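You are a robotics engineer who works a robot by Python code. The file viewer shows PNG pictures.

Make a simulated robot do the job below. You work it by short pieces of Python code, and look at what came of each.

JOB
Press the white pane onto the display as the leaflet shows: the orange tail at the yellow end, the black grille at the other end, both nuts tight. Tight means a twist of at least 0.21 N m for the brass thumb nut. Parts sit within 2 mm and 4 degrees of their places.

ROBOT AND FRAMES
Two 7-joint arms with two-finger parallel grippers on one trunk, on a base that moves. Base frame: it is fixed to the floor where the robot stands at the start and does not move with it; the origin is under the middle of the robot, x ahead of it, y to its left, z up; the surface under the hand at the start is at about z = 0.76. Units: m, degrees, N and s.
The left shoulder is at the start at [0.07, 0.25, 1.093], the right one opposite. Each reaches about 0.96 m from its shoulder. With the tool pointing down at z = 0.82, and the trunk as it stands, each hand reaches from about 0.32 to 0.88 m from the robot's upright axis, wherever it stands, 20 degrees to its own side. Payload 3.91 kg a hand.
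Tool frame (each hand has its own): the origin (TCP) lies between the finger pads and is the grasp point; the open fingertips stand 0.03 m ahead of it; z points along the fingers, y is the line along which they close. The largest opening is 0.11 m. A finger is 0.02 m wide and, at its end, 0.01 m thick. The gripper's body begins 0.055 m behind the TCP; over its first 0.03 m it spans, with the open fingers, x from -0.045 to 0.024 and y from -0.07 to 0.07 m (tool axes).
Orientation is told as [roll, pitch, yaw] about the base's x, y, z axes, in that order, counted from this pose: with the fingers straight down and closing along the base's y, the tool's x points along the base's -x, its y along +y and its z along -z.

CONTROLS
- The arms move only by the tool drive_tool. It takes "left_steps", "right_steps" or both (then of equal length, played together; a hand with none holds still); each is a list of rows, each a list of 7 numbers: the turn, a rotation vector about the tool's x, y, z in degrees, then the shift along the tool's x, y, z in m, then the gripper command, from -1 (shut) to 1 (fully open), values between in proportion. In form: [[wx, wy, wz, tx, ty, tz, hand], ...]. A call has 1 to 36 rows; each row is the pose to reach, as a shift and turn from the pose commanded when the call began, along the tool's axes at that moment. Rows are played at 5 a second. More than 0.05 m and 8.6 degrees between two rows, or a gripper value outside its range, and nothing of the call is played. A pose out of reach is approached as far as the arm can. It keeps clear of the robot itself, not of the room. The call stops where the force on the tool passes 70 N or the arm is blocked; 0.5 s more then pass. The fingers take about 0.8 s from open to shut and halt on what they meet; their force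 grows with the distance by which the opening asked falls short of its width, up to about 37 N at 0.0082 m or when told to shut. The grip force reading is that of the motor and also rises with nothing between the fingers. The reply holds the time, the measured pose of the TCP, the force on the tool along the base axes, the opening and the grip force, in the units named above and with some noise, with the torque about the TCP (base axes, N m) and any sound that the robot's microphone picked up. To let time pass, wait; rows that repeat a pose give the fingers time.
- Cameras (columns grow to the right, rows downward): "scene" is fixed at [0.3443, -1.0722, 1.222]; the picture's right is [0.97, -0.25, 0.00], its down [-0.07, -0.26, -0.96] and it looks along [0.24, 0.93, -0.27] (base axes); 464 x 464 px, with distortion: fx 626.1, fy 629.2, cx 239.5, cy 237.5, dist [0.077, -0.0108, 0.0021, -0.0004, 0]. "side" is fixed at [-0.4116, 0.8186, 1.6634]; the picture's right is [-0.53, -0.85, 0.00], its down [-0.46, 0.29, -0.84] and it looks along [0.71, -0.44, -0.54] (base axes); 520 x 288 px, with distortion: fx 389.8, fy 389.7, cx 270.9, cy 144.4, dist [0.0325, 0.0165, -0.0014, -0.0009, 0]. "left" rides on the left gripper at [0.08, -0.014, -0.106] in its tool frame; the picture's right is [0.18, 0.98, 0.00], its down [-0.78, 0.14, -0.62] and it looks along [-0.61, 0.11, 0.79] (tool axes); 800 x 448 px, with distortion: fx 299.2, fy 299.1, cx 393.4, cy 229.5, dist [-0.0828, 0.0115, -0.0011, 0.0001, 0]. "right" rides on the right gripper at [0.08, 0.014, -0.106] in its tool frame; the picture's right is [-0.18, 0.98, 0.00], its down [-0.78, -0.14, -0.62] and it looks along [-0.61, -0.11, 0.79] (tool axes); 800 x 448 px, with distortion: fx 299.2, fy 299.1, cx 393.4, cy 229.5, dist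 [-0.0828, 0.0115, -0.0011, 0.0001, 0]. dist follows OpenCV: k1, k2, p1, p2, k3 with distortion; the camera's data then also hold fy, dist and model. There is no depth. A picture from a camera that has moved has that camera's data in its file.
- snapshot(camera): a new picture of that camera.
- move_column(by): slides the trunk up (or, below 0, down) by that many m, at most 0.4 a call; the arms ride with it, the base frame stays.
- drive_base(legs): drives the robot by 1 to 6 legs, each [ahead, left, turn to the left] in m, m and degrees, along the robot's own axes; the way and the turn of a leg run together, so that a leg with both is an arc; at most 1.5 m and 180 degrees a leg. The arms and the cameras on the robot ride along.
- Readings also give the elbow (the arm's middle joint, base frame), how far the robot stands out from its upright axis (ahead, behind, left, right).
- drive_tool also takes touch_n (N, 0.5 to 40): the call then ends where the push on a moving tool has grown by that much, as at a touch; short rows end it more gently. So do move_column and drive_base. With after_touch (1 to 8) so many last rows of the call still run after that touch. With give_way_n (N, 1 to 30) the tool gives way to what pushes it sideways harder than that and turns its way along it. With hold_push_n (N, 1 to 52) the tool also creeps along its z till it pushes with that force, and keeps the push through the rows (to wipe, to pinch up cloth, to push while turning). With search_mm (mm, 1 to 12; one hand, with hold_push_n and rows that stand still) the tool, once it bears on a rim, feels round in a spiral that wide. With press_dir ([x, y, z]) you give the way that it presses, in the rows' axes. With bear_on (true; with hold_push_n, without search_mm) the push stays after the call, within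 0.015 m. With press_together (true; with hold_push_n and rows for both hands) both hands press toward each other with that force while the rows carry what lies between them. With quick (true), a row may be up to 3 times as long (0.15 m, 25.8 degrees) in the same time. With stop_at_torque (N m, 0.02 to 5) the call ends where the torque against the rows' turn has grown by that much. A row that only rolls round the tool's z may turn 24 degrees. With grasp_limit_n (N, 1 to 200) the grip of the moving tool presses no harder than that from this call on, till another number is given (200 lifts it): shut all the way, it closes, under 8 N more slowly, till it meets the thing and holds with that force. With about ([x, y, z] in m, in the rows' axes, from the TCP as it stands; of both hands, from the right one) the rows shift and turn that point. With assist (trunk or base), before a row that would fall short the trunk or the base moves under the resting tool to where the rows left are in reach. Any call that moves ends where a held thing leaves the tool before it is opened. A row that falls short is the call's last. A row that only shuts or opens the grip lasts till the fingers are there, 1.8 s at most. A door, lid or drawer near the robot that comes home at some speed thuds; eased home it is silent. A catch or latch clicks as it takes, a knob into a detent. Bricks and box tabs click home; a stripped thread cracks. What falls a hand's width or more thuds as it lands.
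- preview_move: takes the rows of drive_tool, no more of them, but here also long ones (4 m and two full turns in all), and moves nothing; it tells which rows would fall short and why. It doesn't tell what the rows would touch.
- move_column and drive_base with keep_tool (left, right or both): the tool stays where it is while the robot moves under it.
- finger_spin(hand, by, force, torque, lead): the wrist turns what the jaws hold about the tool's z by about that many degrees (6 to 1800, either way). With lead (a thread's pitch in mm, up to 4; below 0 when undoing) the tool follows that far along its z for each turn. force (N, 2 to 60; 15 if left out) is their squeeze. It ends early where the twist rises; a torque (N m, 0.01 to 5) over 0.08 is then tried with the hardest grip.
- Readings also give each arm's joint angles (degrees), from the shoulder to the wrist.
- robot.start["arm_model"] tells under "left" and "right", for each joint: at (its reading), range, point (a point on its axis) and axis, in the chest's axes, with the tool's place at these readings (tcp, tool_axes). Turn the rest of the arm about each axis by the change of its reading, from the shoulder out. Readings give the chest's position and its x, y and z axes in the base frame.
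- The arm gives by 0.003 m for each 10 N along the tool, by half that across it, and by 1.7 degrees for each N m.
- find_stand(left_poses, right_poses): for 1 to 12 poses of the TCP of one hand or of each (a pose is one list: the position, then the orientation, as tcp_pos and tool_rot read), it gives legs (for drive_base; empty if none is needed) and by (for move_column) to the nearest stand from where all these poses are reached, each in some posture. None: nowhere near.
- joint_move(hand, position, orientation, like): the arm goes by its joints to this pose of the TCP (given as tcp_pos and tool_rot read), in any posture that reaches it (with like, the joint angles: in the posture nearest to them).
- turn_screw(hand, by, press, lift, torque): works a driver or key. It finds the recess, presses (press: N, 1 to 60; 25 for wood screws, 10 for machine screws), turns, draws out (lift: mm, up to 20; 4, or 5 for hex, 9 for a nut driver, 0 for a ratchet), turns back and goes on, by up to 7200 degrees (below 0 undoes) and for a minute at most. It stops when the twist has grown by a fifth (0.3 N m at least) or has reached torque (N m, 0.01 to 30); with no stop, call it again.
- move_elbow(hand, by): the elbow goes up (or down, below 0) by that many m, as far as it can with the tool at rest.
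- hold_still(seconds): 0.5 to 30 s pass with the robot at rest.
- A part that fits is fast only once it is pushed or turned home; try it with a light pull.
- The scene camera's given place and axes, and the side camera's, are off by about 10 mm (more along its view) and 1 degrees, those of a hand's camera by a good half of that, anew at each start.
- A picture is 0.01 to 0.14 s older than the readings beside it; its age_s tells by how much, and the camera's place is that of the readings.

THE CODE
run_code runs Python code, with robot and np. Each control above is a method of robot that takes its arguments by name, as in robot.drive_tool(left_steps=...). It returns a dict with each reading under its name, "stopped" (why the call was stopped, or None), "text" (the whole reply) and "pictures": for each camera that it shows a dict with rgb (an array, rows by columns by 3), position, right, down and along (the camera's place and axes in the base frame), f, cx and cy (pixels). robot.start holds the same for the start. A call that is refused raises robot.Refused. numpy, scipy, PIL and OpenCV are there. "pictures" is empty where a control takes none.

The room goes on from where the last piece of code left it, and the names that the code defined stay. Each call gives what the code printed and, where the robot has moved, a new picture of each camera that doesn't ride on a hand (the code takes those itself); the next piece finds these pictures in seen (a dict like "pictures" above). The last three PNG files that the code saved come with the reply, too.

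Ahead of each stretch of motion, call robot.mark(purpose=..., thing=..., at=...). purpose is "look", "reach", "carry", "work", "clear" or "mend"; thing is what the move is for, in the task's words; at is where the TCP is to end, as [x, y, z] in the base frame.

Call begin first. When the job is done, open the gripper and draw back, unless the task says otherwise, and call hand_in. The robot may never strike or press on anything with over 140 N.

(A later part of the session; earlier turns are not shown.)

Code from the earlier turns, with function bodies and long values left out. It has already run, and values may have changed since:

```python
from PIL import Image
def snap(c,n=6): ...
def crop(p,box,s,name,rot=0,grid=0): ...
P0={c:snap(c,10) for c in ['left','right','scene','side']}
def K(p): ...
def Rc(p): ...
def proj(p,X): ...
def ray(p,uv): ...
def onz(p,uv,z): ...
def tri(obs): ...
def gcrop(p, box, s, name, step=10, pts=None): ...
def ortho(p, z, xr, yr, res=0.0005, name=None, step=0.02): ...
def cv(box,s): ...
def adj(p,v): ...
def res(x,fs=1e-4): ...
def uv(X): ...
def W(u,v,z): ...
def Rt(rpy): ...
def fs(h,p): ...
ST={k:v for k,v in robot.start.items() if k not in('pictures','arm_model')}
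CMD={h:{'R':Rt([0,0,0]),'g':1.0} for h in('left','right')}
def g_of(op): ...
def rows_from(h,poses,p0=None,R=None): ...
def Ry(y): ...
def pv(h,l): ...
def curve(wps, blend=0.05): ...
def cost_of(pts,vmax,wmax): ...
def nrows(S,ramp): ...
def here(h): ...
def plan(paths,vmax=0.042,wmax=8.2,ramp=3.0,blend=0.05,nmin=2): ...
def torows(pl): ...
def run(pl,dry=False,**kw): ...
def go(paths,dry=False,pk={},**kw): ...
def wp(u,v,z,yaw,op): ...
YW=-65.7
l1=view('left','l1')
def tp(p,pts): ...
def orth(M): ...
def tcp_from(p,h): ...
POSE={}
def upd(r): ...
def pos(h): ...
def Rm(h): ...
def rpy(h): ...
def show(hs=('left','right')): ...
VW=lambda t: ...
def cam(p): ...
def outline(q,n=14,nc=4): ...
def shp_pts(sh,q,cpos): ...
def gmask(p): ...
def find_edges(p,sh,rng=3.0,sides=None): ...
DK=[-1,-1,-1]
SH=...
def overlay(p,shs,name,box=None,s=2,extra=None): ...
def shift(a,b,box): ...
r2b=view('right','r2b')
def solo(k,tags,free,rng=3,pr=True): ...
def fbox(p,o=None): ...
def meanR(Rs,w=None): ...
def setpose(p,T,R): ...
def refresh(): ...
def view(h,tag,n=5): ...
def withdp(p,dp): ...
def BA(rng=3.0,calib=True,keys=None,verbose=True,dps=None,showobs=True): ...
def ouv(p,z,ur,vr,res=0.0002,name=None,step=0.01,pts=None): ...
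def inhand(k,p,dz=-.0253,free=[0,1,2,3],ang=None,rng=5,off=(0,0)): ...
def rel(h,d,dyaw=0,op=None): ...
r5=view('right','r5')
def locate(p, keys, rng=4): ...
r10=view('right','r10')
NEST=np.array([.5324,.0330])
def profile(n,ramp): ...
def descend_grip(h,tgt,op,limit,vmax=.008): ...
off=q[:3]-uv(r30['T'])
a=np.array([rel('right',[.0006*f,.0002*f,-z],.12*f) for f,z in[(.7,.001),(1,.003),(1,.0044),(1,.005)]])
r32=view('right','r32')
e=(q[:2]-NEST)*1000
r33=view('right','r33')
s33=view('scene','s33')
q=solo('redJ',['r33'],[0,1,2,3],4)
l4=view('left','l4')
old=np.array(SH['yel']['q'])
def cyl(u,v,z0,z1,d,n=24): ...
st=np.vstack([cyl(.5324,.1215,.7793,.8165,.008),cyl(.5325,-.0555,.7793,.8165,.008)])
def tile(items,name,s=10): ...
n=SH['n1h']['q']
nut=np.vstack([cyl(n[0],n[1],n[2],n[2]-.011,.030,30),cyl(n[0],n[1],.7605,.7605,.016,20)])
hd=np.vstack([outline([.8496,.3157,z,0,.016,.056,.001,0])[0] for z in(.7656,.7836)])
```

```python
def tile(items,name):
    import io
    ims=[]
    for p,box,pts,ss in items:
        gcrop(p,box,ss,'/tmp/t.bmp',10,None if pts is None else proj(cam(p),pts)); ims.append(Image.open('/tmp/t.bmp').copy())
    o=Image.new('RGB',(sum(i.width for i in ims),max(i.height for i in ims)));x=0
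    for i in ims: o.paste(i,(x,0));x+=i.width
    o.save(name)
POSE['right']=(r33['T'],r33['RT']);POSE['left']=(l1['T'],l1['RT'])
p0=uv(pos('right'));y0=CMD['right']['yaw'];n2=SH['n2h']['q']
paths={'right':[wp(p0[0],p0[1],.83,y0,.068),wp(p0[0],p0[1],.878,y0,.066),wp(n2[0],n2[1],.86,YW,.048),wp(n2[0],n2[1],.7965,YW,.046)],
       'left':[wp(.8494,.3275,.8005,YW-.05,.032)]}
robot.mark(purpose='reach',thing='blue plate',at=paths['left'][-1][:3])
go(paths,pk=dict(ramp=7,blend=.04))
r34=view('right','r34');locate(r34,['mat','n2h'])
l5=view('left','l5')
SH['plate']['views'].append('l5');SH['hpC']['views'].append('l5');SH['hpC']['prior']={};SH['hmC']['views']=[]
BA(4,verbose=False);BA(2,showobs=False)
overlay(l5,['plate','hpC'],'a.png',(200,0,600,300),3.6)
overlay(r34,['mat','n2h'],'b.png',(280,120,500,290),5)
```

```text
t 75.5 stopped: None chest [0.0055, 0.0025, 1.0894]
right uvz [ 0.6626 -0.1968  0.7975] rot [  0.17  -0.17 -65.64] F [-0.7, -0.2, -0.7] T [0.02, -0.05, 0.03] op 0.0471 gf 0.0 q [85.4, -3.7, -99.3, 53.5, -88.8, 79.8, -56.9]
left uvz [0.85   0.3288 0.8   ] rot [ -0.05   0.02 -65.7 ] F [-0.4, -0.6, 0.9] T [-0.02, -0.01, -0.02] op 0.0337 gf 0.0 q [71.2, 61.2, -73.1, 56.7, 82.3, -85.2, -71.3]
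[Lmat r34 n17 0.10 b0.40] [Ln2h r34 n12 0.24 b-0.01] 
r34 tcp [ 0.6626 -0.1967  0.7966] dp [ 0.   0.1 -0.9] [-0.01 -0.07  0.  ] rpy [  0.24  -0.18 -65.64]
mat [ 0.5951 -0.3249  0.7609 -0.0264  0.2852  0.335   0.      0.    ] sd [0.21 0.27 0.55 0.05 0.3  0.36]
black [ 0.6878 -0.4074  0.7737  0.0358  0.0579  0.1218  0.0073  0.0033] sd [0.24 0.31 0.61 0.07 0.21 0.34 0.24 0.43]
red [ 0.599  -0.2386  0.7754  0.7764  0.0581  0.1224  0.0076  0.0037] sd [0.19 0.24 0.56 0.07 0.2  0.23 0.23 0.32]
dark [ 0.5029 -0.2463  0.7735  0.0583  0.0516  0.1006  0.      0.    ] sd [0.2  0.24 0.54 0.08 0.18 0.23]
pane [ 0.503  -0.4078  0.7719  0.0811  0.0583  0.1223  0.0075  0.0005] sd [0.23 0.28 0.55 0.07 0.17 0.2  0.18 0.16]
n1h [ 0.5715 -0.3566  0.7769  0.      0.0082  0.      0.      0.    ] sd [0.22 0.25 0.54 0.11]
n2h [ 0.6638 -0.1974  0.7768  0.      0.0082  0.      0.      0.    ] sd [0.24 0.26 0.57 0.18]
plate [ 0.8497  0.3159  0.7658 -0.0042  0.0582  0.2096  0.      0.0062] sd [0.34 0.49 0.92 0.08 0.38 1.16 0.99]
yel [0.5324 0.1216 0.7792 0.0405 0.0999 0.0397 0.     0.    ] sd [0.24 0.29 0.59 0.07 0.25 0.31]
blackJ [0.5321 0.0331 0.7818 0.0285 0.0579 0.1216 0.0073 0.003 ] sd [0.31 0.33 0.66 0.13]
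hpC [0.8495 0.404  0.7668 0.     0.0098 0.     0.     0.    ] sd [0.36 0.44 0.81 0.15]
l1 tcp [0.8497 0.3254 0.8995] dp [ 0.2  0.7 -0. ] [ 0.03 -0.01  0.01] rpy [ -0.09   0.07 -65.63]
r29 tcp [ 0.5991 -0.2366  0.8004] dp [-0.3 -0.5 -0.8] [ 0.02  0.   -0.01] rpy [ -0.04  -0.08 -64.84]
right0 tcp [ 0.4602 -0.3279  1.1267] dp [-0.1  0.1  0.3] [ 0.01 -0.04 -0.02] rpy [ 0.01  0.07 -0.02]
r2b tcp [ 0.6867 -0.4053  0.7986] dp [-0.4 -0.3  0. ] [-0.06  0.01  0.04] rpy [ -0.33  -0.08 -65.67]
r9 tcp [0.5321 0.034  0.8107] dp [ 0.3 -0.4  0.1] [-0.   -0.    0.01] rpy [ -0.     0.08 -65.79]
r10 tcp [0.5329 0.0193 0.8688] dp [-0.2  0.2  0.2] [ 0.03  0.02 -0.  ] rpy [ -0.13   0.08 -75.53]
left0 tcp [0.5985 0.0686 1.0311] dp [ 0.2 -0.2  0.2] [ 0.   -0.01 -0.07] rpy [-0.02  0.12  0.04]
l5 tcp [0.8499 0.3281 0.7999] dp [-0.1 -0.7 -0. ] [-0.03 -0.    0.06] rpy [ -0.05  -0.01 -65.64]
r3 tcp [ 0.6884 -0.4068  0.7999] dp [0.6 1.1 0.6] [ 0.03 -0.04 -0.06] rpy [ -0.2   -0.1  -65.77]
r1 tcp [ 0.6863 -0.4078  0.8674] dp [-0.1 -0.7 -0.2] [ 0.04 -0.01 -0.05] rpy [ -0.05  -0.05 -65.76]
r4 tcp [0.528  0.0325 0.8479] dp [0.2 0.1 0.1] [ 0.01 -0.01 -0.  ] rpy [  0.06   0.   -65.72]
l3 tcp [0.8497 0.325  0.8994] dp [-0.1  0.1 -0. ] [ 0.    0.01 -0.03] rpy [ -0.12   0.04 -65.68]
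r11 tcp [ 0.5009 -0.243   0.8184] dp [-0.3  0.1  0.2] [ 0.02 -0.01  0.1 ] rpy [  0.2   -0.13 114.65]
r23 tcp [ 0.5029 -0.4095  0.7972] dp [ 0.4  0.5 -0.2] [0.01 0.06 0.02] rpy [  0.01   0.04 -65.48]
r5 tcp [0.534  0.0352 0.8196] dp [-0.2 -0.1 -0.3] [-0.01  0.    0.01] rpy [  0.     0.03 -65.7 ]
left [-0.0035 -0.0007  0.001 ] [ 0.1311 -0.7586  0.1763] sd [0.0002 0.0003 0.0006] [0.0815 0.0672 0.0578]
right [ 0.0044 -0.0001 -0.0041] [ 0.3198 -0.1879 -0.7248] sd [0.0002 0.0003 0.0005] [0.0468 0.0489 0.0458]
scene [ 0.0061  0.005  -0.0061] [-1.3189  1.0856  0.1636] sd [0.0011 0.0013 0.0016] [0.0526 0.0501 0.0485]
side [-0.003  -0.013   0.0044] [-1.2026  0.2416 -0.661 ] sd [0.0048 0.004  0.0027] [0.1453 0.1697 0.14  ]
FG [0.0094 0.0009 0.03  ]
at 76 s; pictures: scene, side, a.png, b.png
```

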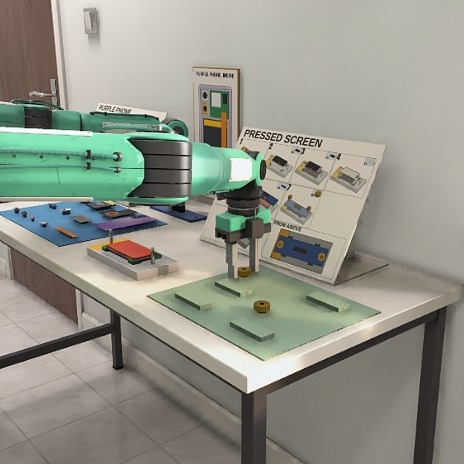

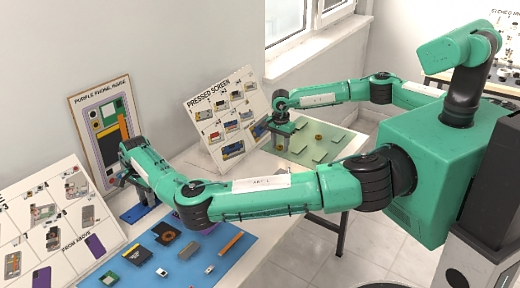

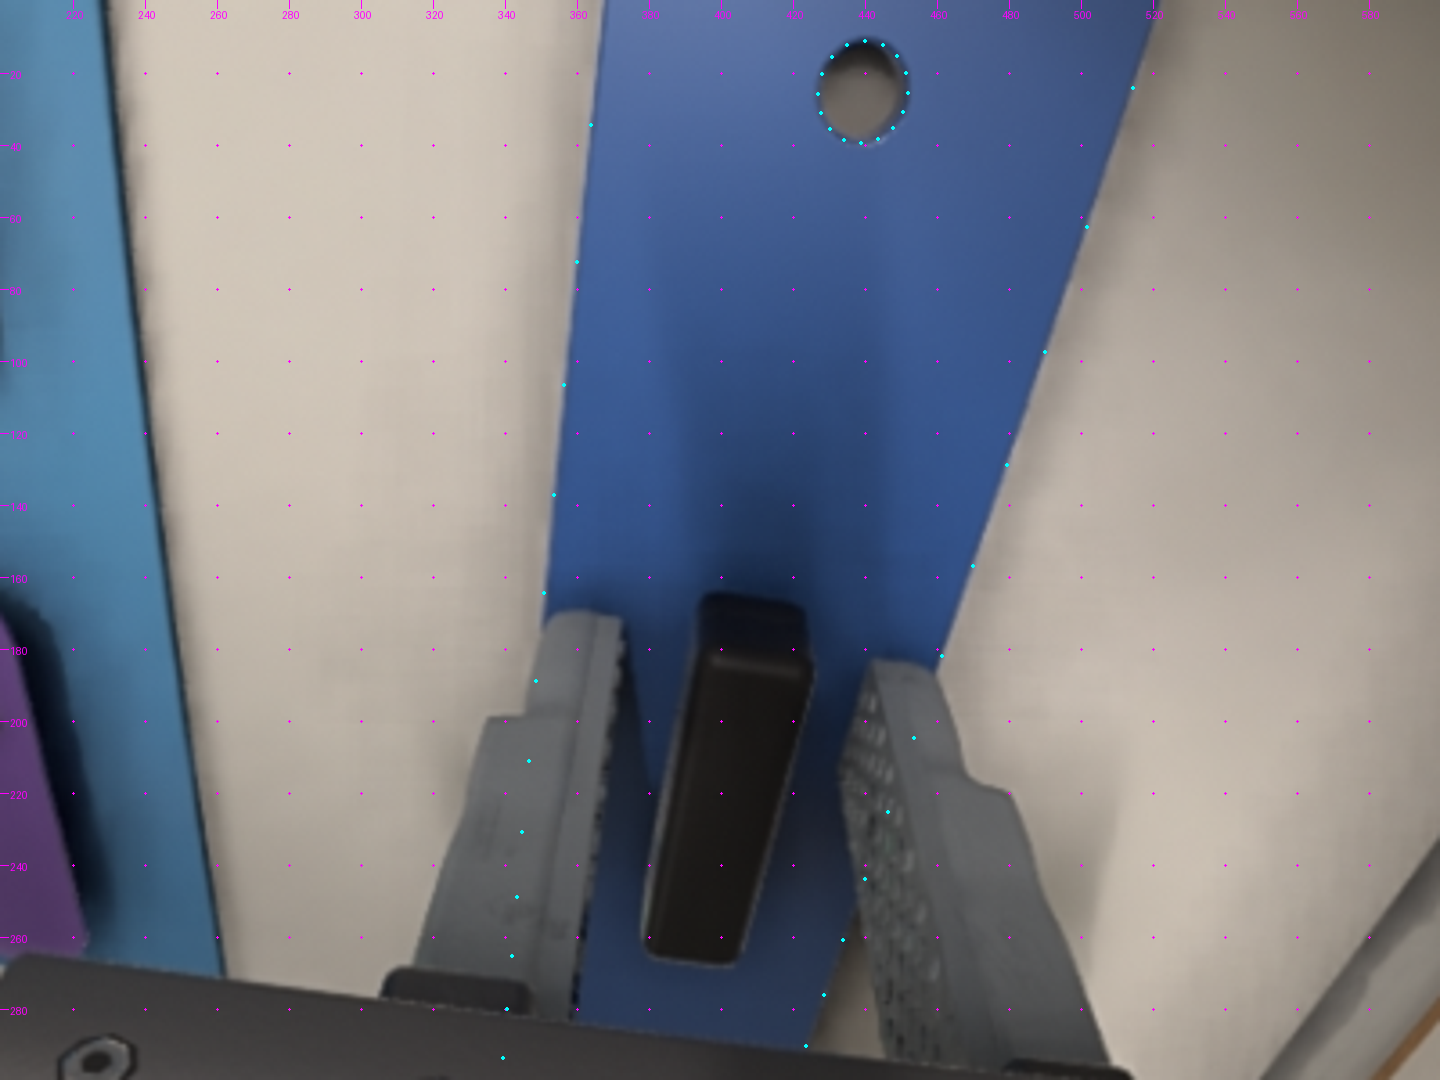

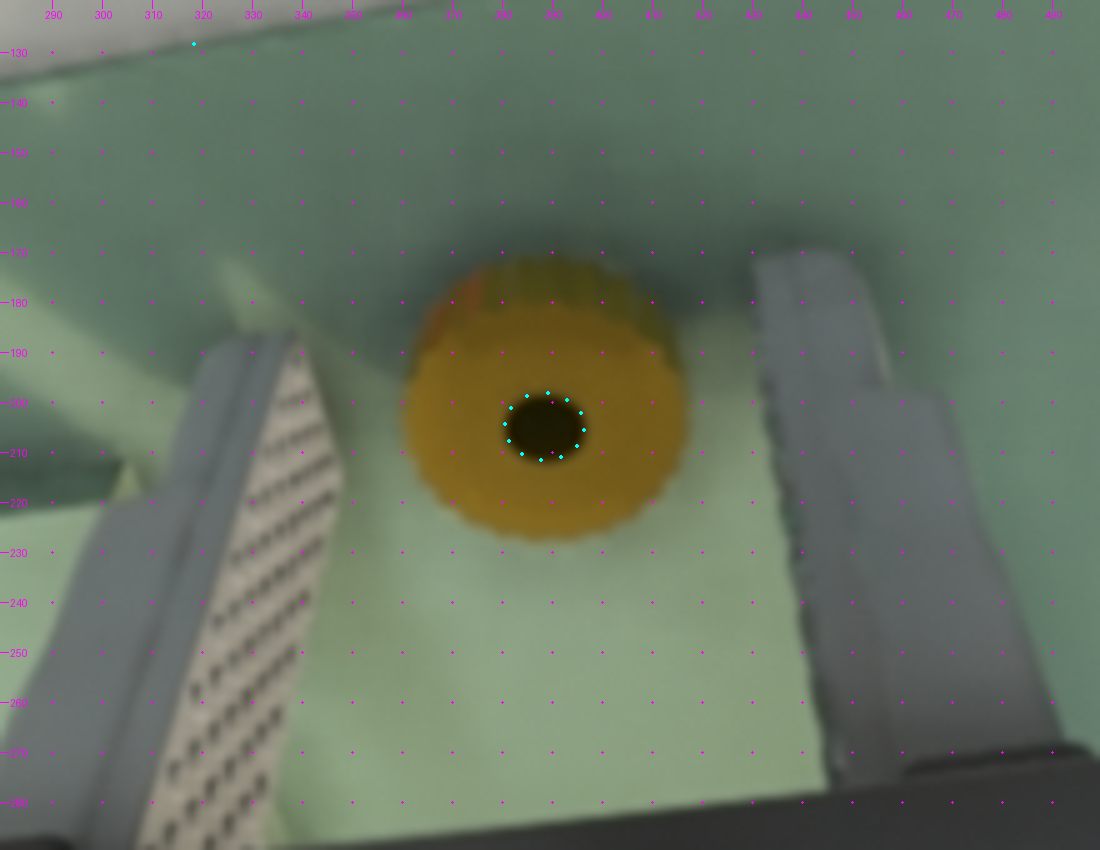

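```python
run({'left':np.array([rel('left',[0,0,0],0,0)])},grasp_limit_n=200)
l6=view('left','l6')
qh=solo('hpC',['l6'],[0,1],3);offh=qh[:3]-uv(l6['T']);print(offh)
SY=np.array([.5324,.1209]);SG=np.array([.5325,-.0552])
POSE['left']=(l5['T'],l5['RT'])
p0=uv(pos('left'));y0=CMD['left']['yaw'];N2=SY-offh[:2]
paths={'left':[wp(p0[0],p0[1],.885,y0,0),wp(.60,.275,.895,y0,0),wp(*N2,.895,y0,0),wp(*N2,.862,y0,0)]}
pl=plan(paths,ramp=8,blend=.05,vmax=.034);pl['left']=np.vstack([[rel('left',[0,0,.002])],pl['left']])
run(pl,dry=True)
if .011<ST['left_opening']<.016:
    robot.mark(purpose='carry',thing='blue plate',at=list(W(*N2,.831)))
    run(pl)
    l7=view('left','l7');s35=view('scene','s35')
    overlay(l7,['yel'],'a.png',(250,0,650,300),3.6)
    overlay(s35,['redJ'],'b.png',(80,200,190,290),12)
```

```text
t 76.1 stopped: None chest [0.0054, 0.0025, 1.0894]
left uvz [0.8494 0.3287 0.8003] rot [ -0.13  -0.07 -65.68] F [0.5, 0.7, 0.0] T [0.01, 0.03, 0.05] op 0.0156 gf 37.3 q [71.2, 61.2, -73.1, 56.6, 82.3, -85.2, -71.4]
  >> left_mean force: [-0.27, 0.32, 0.12]
  >> right_mean force: [-0.21, -0.3, -0.05]
[_ l6 n16 0.25 b0.06] 
_ [0.8493 0.4037 0.7668 0.     0.0098 0.     0.     0.    ] sd [0.06 0.06]
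[-0.0002  0.075  -0.0335]
23 rows; every row is in reach
t 80.9 stopped: None chest [0.0041, 0.0028, 1.0879]
left uvz [0.5318 0.0464 0.8644] rot [ -0.09  -0.02 -65.74] F [-0.2, -0.4, -2.7] T [0.0, 0.02, -0.03] op 0.0156 gf 36.9 q [73.1, 59.2, -75.7, 124.9, 82.6, -94.6, -1.4]
at 81 s; pictures: scene, side, a.png, b.png
```

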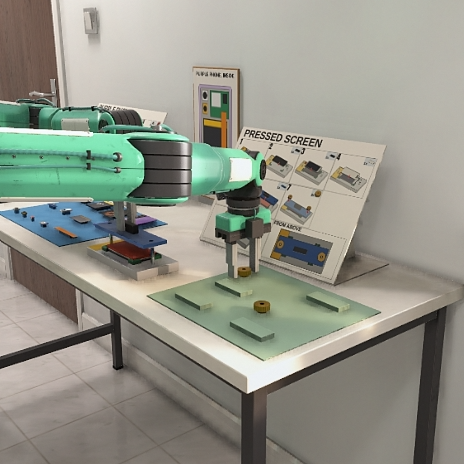

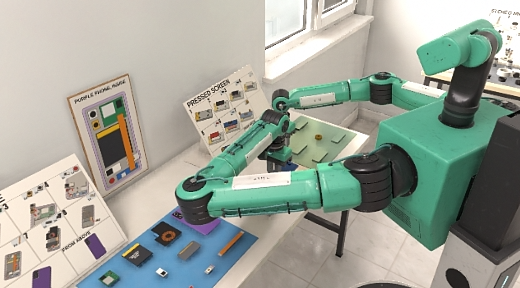

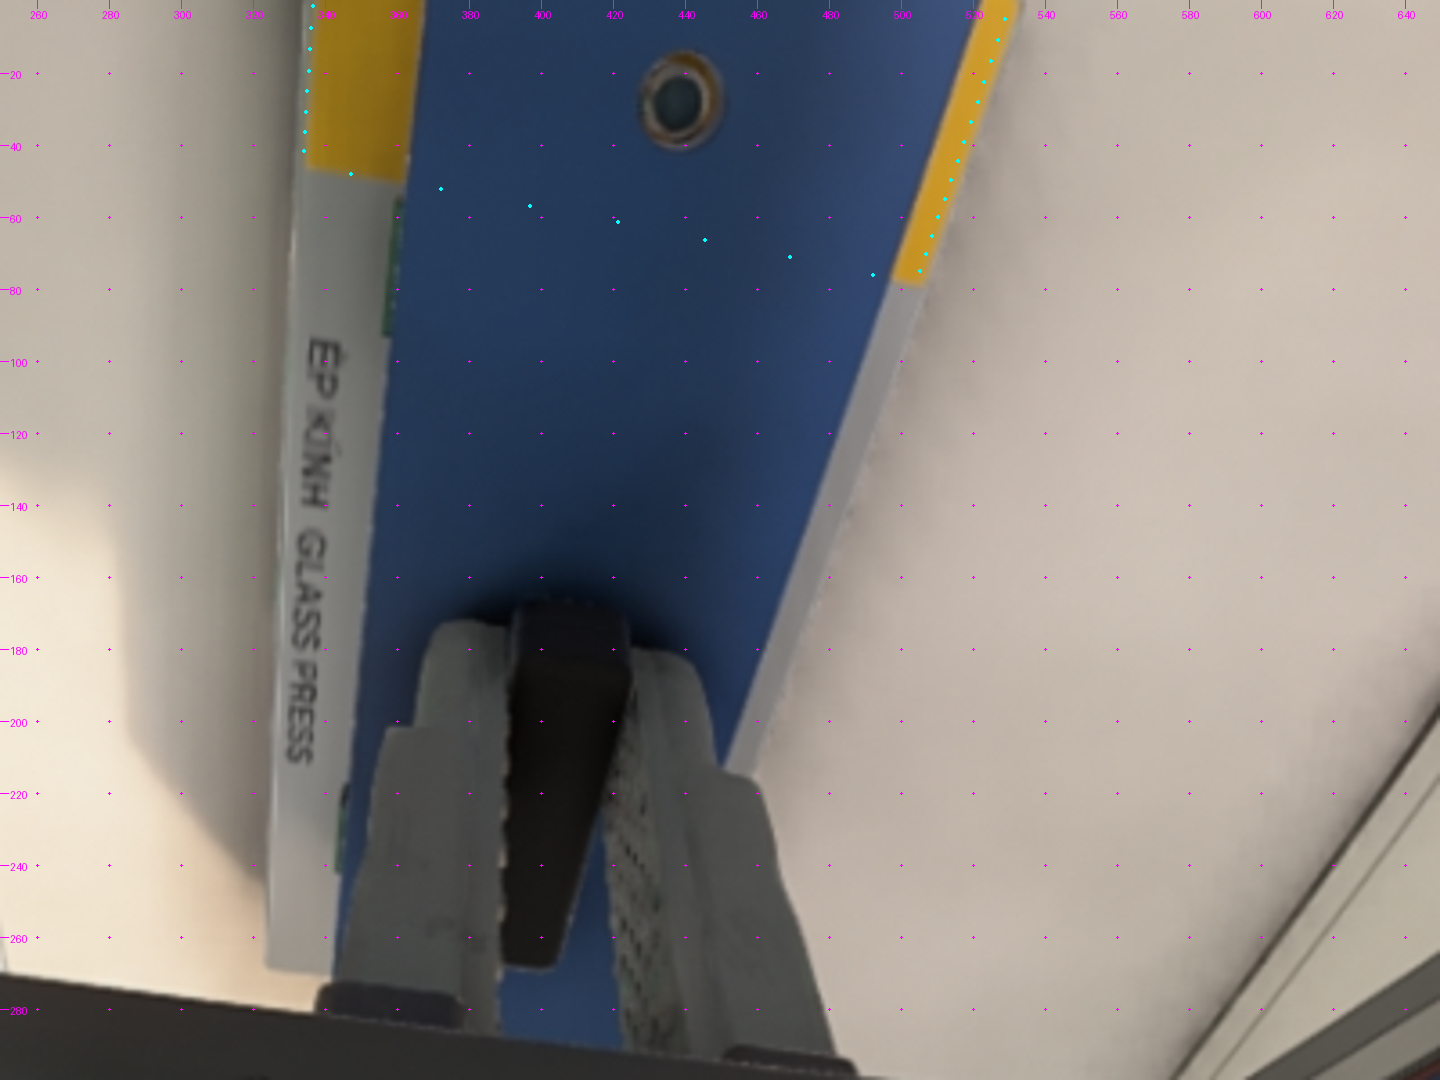

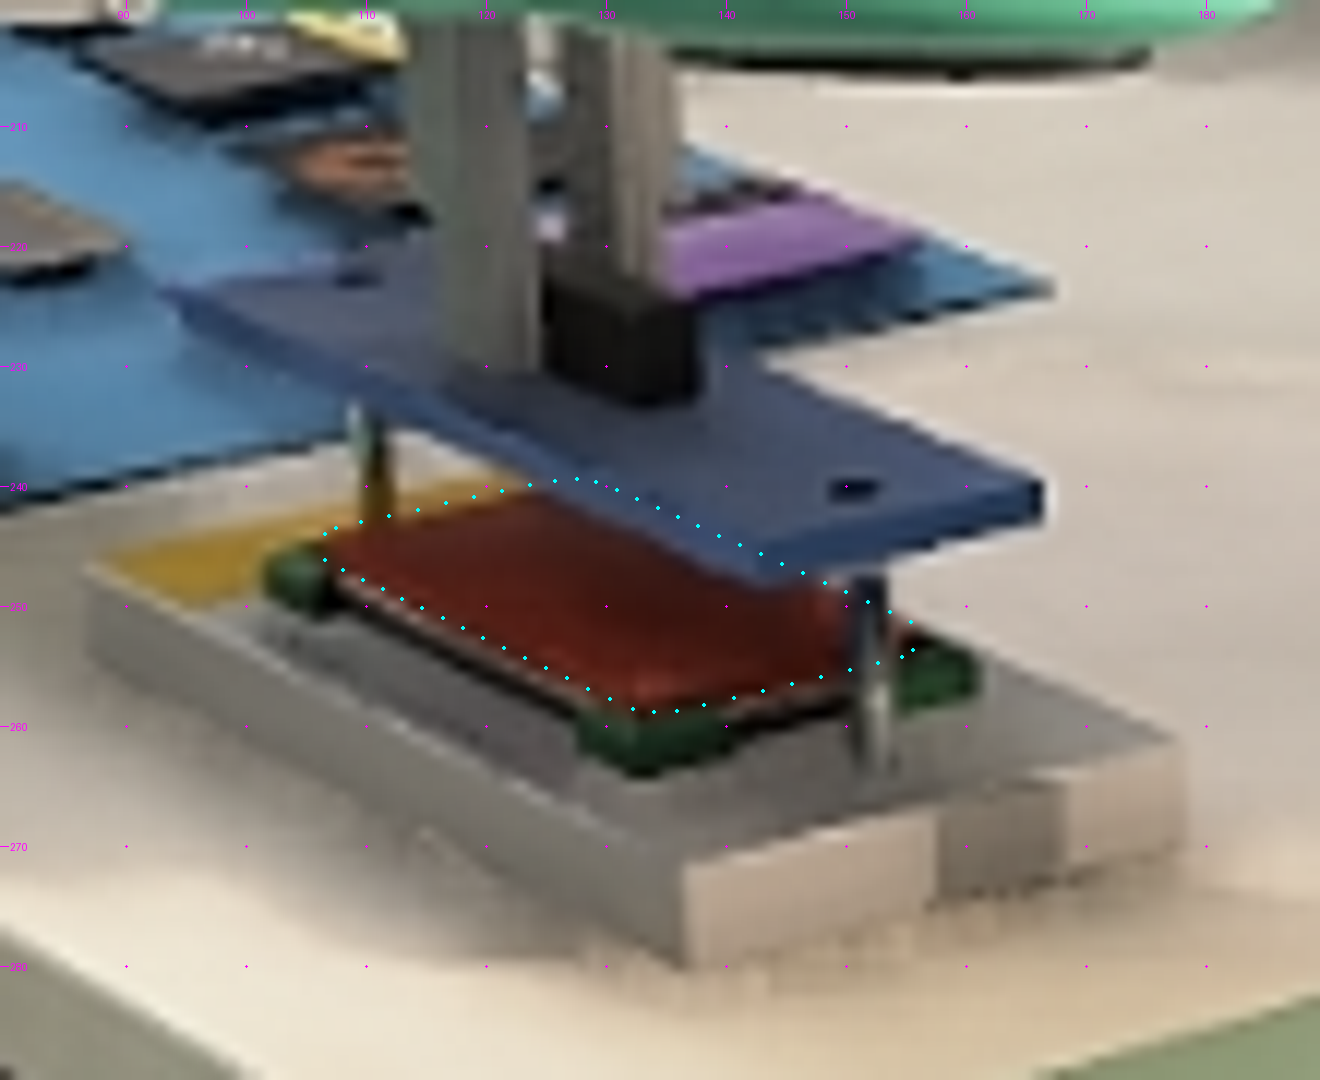

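```python
SH['sY']=dict(q=[*SY,.8145,0,.0064,0,0,0],circ=1,nc=4,free=[0,1,4],col=DK,thr=4,views=[])
SH['jig']=dict(q=[.5324,.033,.779,0.04,.102,.218,0,0],free=[],views=[])
def plate_state(p):
    T=uv(p['T'])
    SH['hpH']=dict(SH['hpC'],q=[*(T+offh),0,.0098,0,0,0],views=[],col=[1,0,-1])
    qh=solo('hpH',[p['tag']],[0,1],3)
    SH['plH']=dict(SH['plate'],q=[qh[0],qh[1]-.088,qh[2],0,.058,.209,0,.0075],views=[],sides=[0,2])
    qp=solo('plH',[p['tag']],[0,3,4],3)
    return qh,qp
qh,qp=plate_state(l7)
X=uv(onz(cam(l7),(438,27.7),.8145)[0]);SH['sY']['q'][:2]=X[:2];qs=solo('sY',['l7'],[0,1,4],2)
print('hole-stud',(qh[:2]-qs[:2])*1000)
ouv(l7,.779,(.47,.6),(-.09,.15),.00015,'a.png',.01,outline(SH['jig']['q'])[0])
far=W(qh[0]+.176*np.radians(qp[3]),qh[1]-.176,qh[2])
tile([(l7,(420,8,458,48),np.vstack([cyl(*qh[:3],qh[2],.0098),cyl(*qs[:3],qs[2],qs[4])]),16),(s35,(138,232,170,268),np.vstack([cyl(*uv(far),qh[2],.0098),cyl(*SG,.7793,.8145,.008)]),20)],'b.png')
```

```text
[_ l7 n16 0.42 b-0.82] 
_ [0.5315 0.1213 0.831  0.     0.0098 0.     0.     0.    ] sd [0.07 0.06]
[_ l7 n11 0.06 b-0.01] 
_ [ 0.5316  0.0333  0.831  -0.1367  0.0577  0.209   0.      0.0075] sd [0.16 0.14 0.22]
[_ l7 n16 0.11 b-0.01] 
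_ [0.5333 0.1206 0.8145 0.     0.006  0.     0.     0.    ] sd [0.06 0.06 0.19]
hole-stud [-1.8761  0.7295]
at 81 s; pictures: a.png, b.png
```

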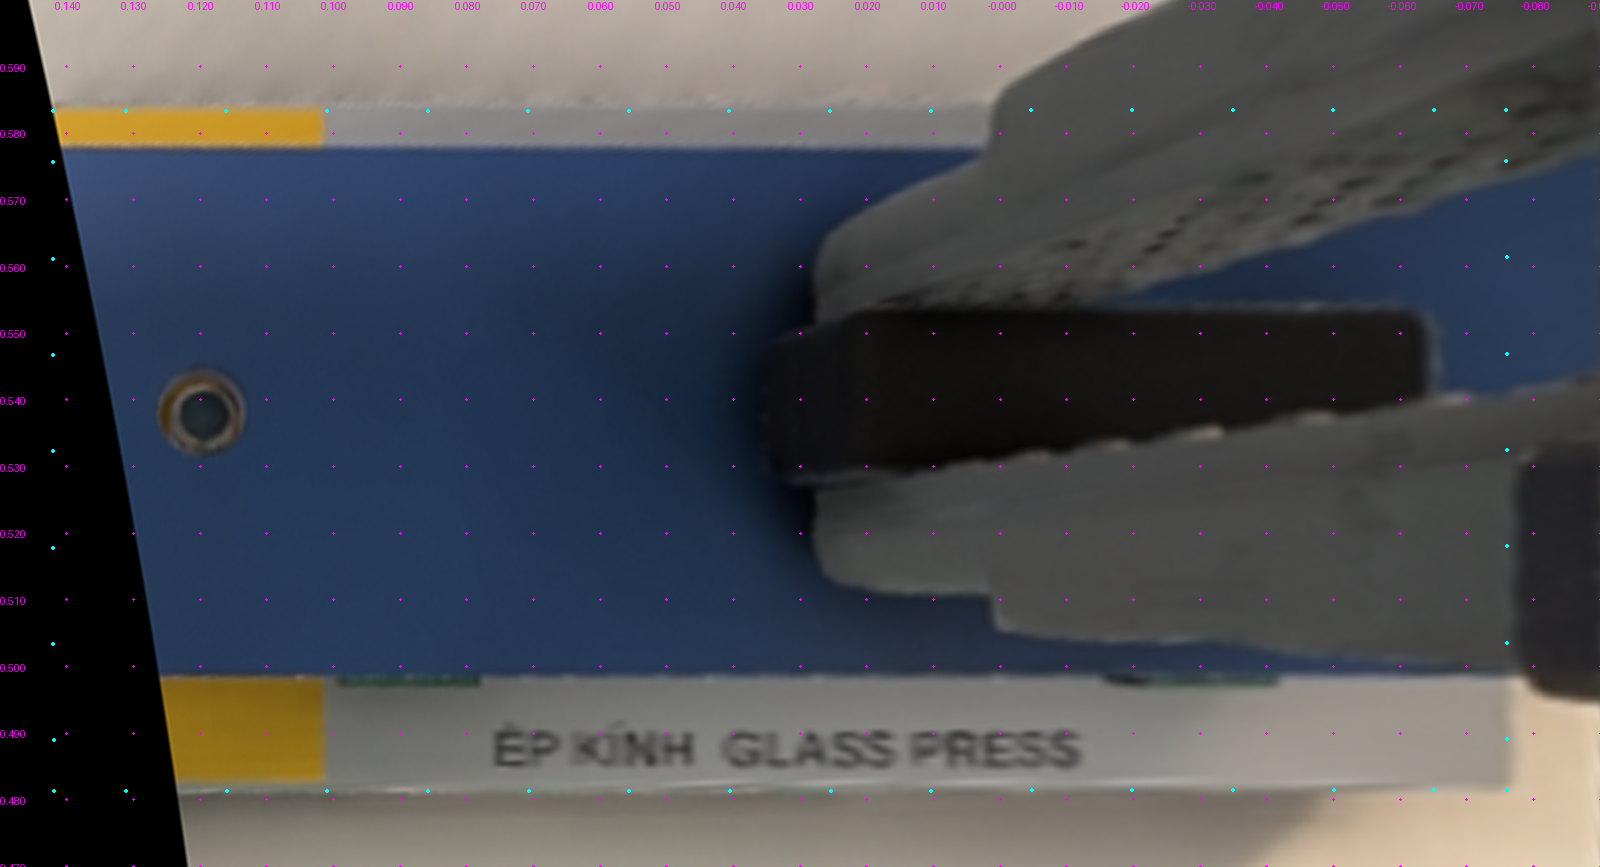

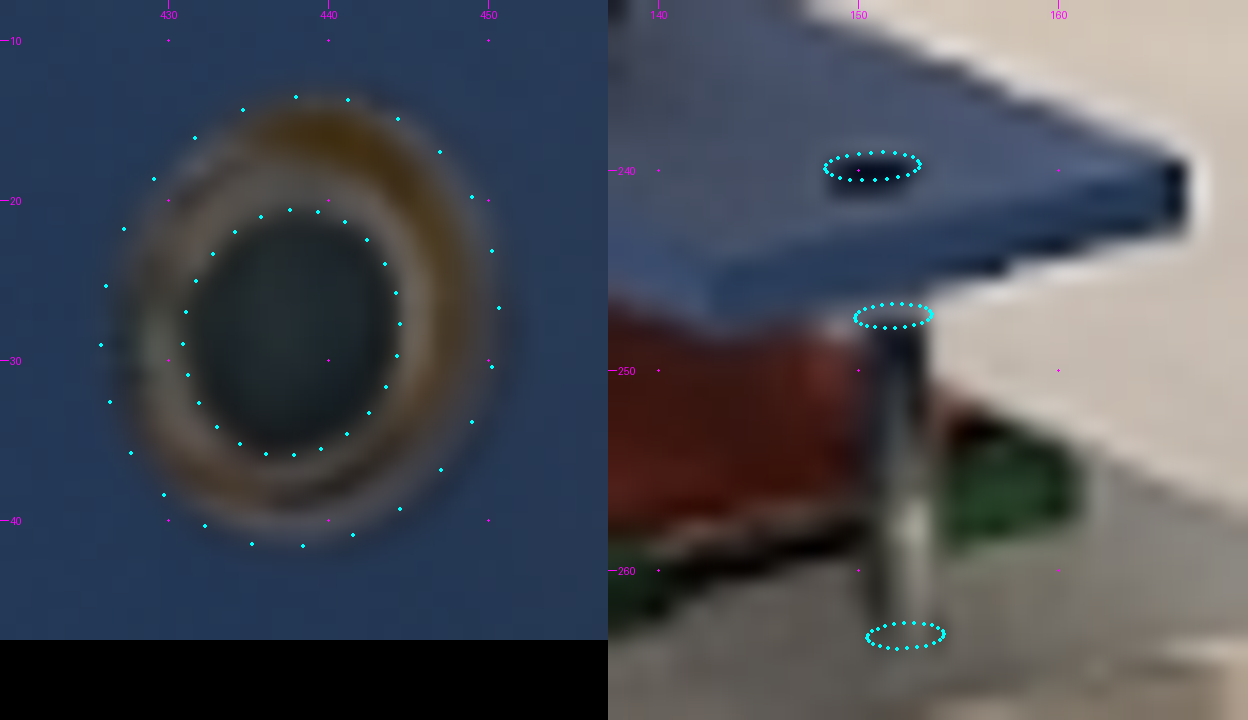

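```python
a=np.array([rel('left',[.0019*f,-.0007*f,-z],.22*f) for f,z in[(.4,.001),(.9,.003),(1,.0047),(1,.0055)]])
run({'left':a})
l8=view('left','l8');s36=view('scene','s36')
qh,qp=plate_state(l8)
SH['sY']['q'][:2]=qh[:2];SH['sY']['q'][4]=.006;qs=solo('sY',['l8'],[0,1,4],3)
print('hole-stud',(qh[:2]-qs[:2])*1000)
ouv(l8,.779,(.47,.6),(-.09,.15),.00015,'a.png',.01,outline(SH['jig']['q'])[0])
far=W(qh[0]+.176*np.radians(qp[3]),qh[1]-.176,qh[2])
tile([(l8,(420,8,458,48),np.vstack([cyl(*qh[:3],qh[2],.0098),cyl(*qs[:3],qs[2],qs[4])]),16),(s36,(138,232,170,268),np.vstack([cyl(*SG,qh[2],qh[2],.0098),cyl(*SG,.7793,.8145,.008)]),20)],'b.png')
```

```text
t 82.0 stopped: None chest [0.0042, 0.0028, 1.0879]
left uvz [0.5339 0.0456 0.8584] rot [ -0.18   0.1  -65.73] F [-0.6, -0.8, -2.8] T [0.03, 0.03, 0.03] op 0.0156 gf 37.0 q [72.7, 58.9, -76.0, 124.4, 82.1, -94.2, -1.7]
[_ l8 n14 0.24 b-1.20] 
_ [0.5332 0.1208 0.8249 0.     0.0098 0.     0.     0.    ] sd [0.06 0.06]
[_ l8 n11 0.08 b-0.01] 
_ [ 0.5336  0.0328  0.8249 -0.1392  0.0577  0.209   0.      0.0075] sd [0.16 0.14 0.22]
[_ l8 n16 0.24 b-0.04] 
_ [0.533  0.121  0.8145 0.     0.0059 0.     0.     0.    ] sd [0.06 0.06 0.18]
hole-stud [ 0.1837 -0.265 ]
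at 82 s; pictures: scene, side, a.png, b.png
```

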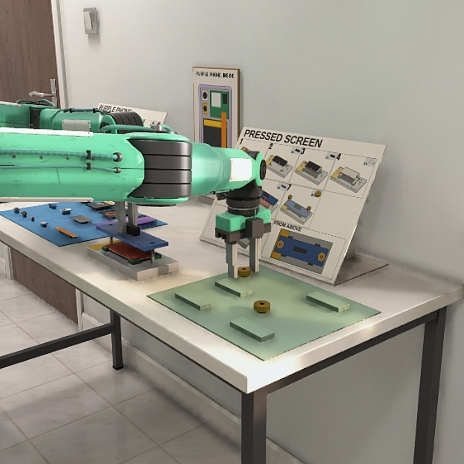

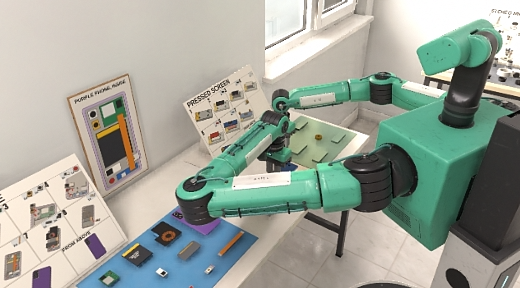

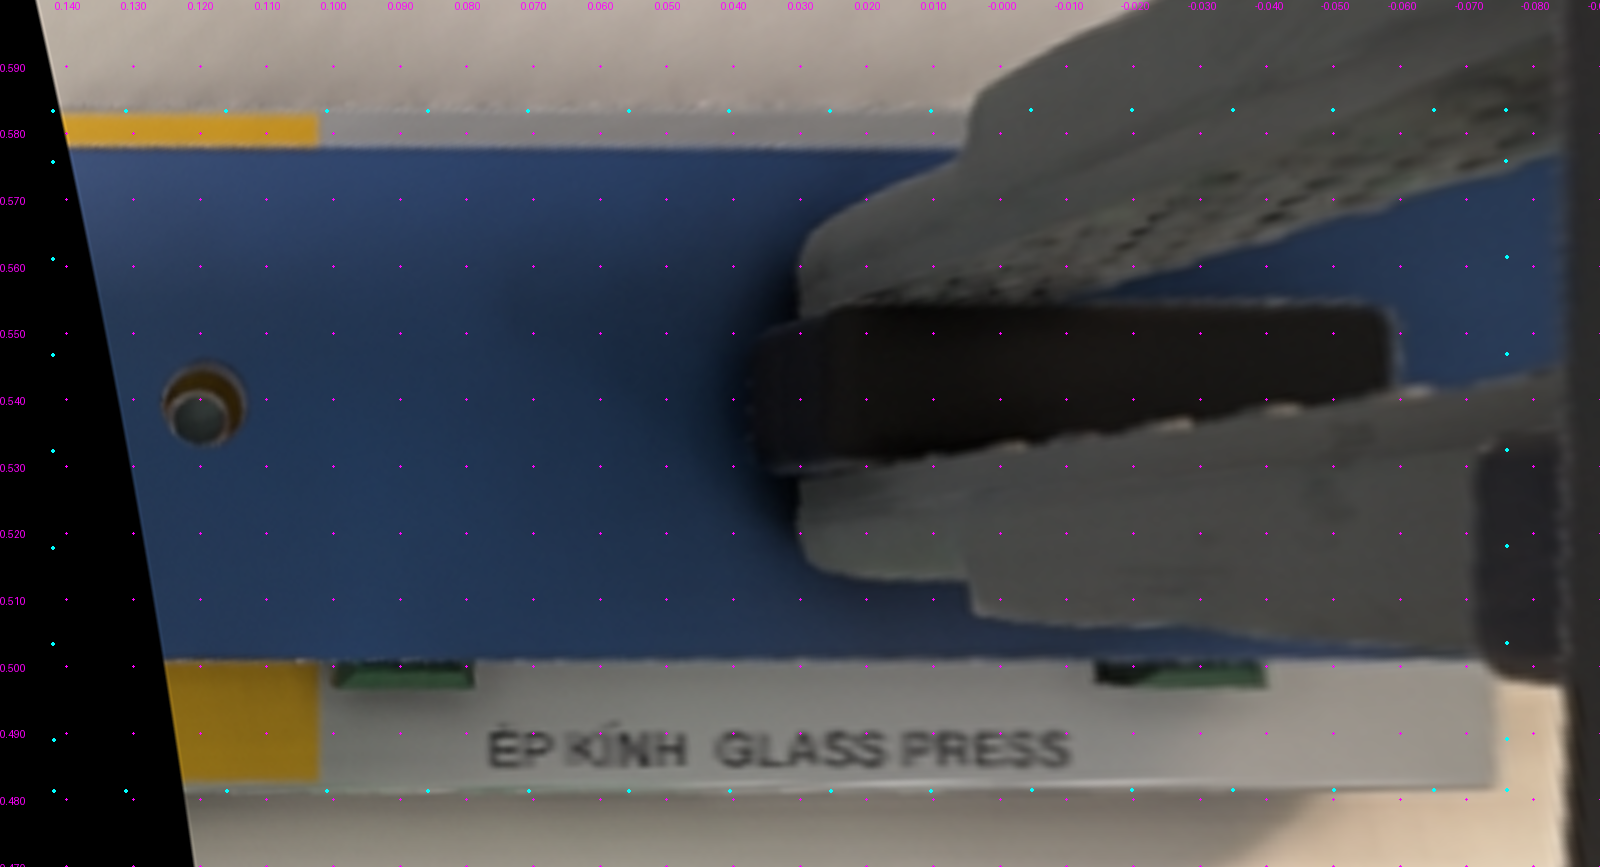

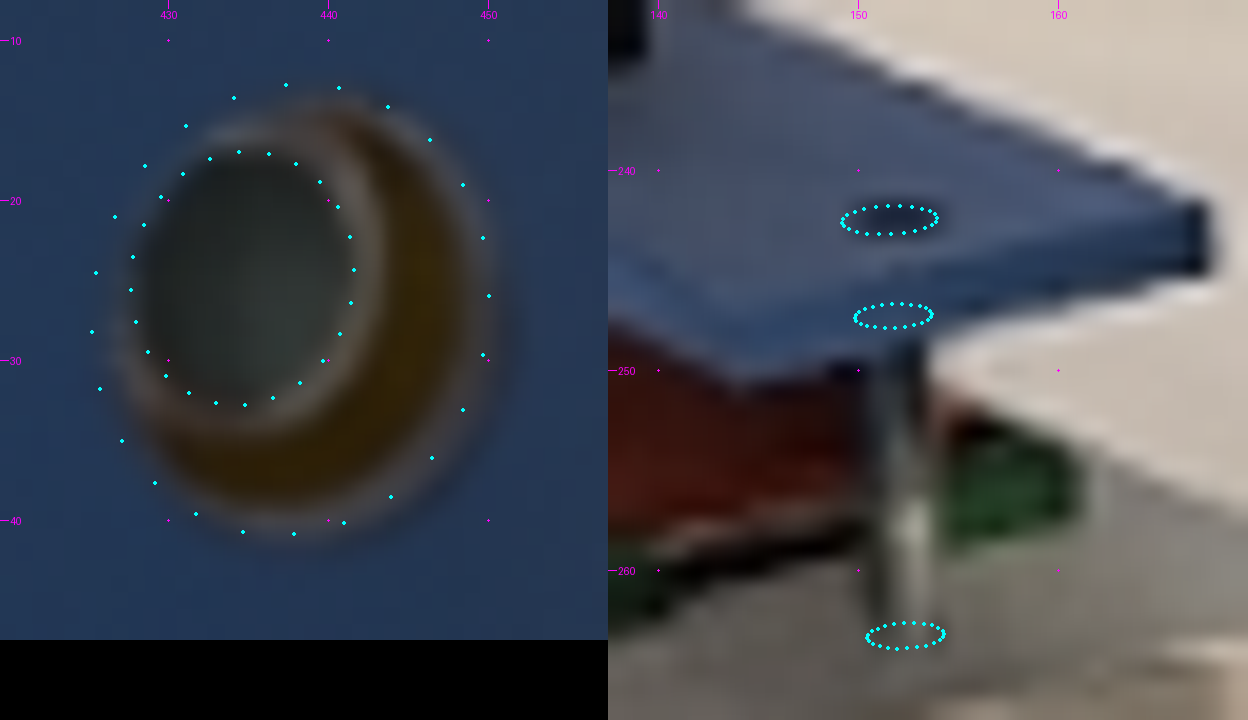

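```python
a=np.array([rel('left',[-.0003,.0004,-z]) for z in[.0012,.003,.005,.008,.012,.016,.020,.023,.025,.0265,.028,.029,.030]])
run({'left':a},touch_n=5)
l9=view('left','l9');s37=view('scene','s37')
overlay(l9,['yel'],'a.png',(250,0,650,300),3.6)
overlay(s37,['redJ'],'b.png',(80,200,190,290),12)
```

```text
t 84.9 stopped: stopped in row 12 (left hand): the force on the tool changed by as much as was asked; the commanded pose now lies on the row's line, as far along as the tool got chest [0.004, 0.0027, 1.0879]
left uvz [0.5331 0.0468 0.8322] rot [ -0.22  -0.05 -65.72] F [-0.1, -1.0, -0.9] T [-0.02, 0.01, -0.01] op 0.0156 gf 37.1 q [69.9, 58.9, -77.2, 123.9, 78.9, -91.8, -2.1]
  >> stopped in row 12 (left hand): the force on the tool changed by as much as was asked; the commanded pose now lies on the row's line, as far along as the tool got
at 85 s; pictures: scene, side, a.png, b.png
```

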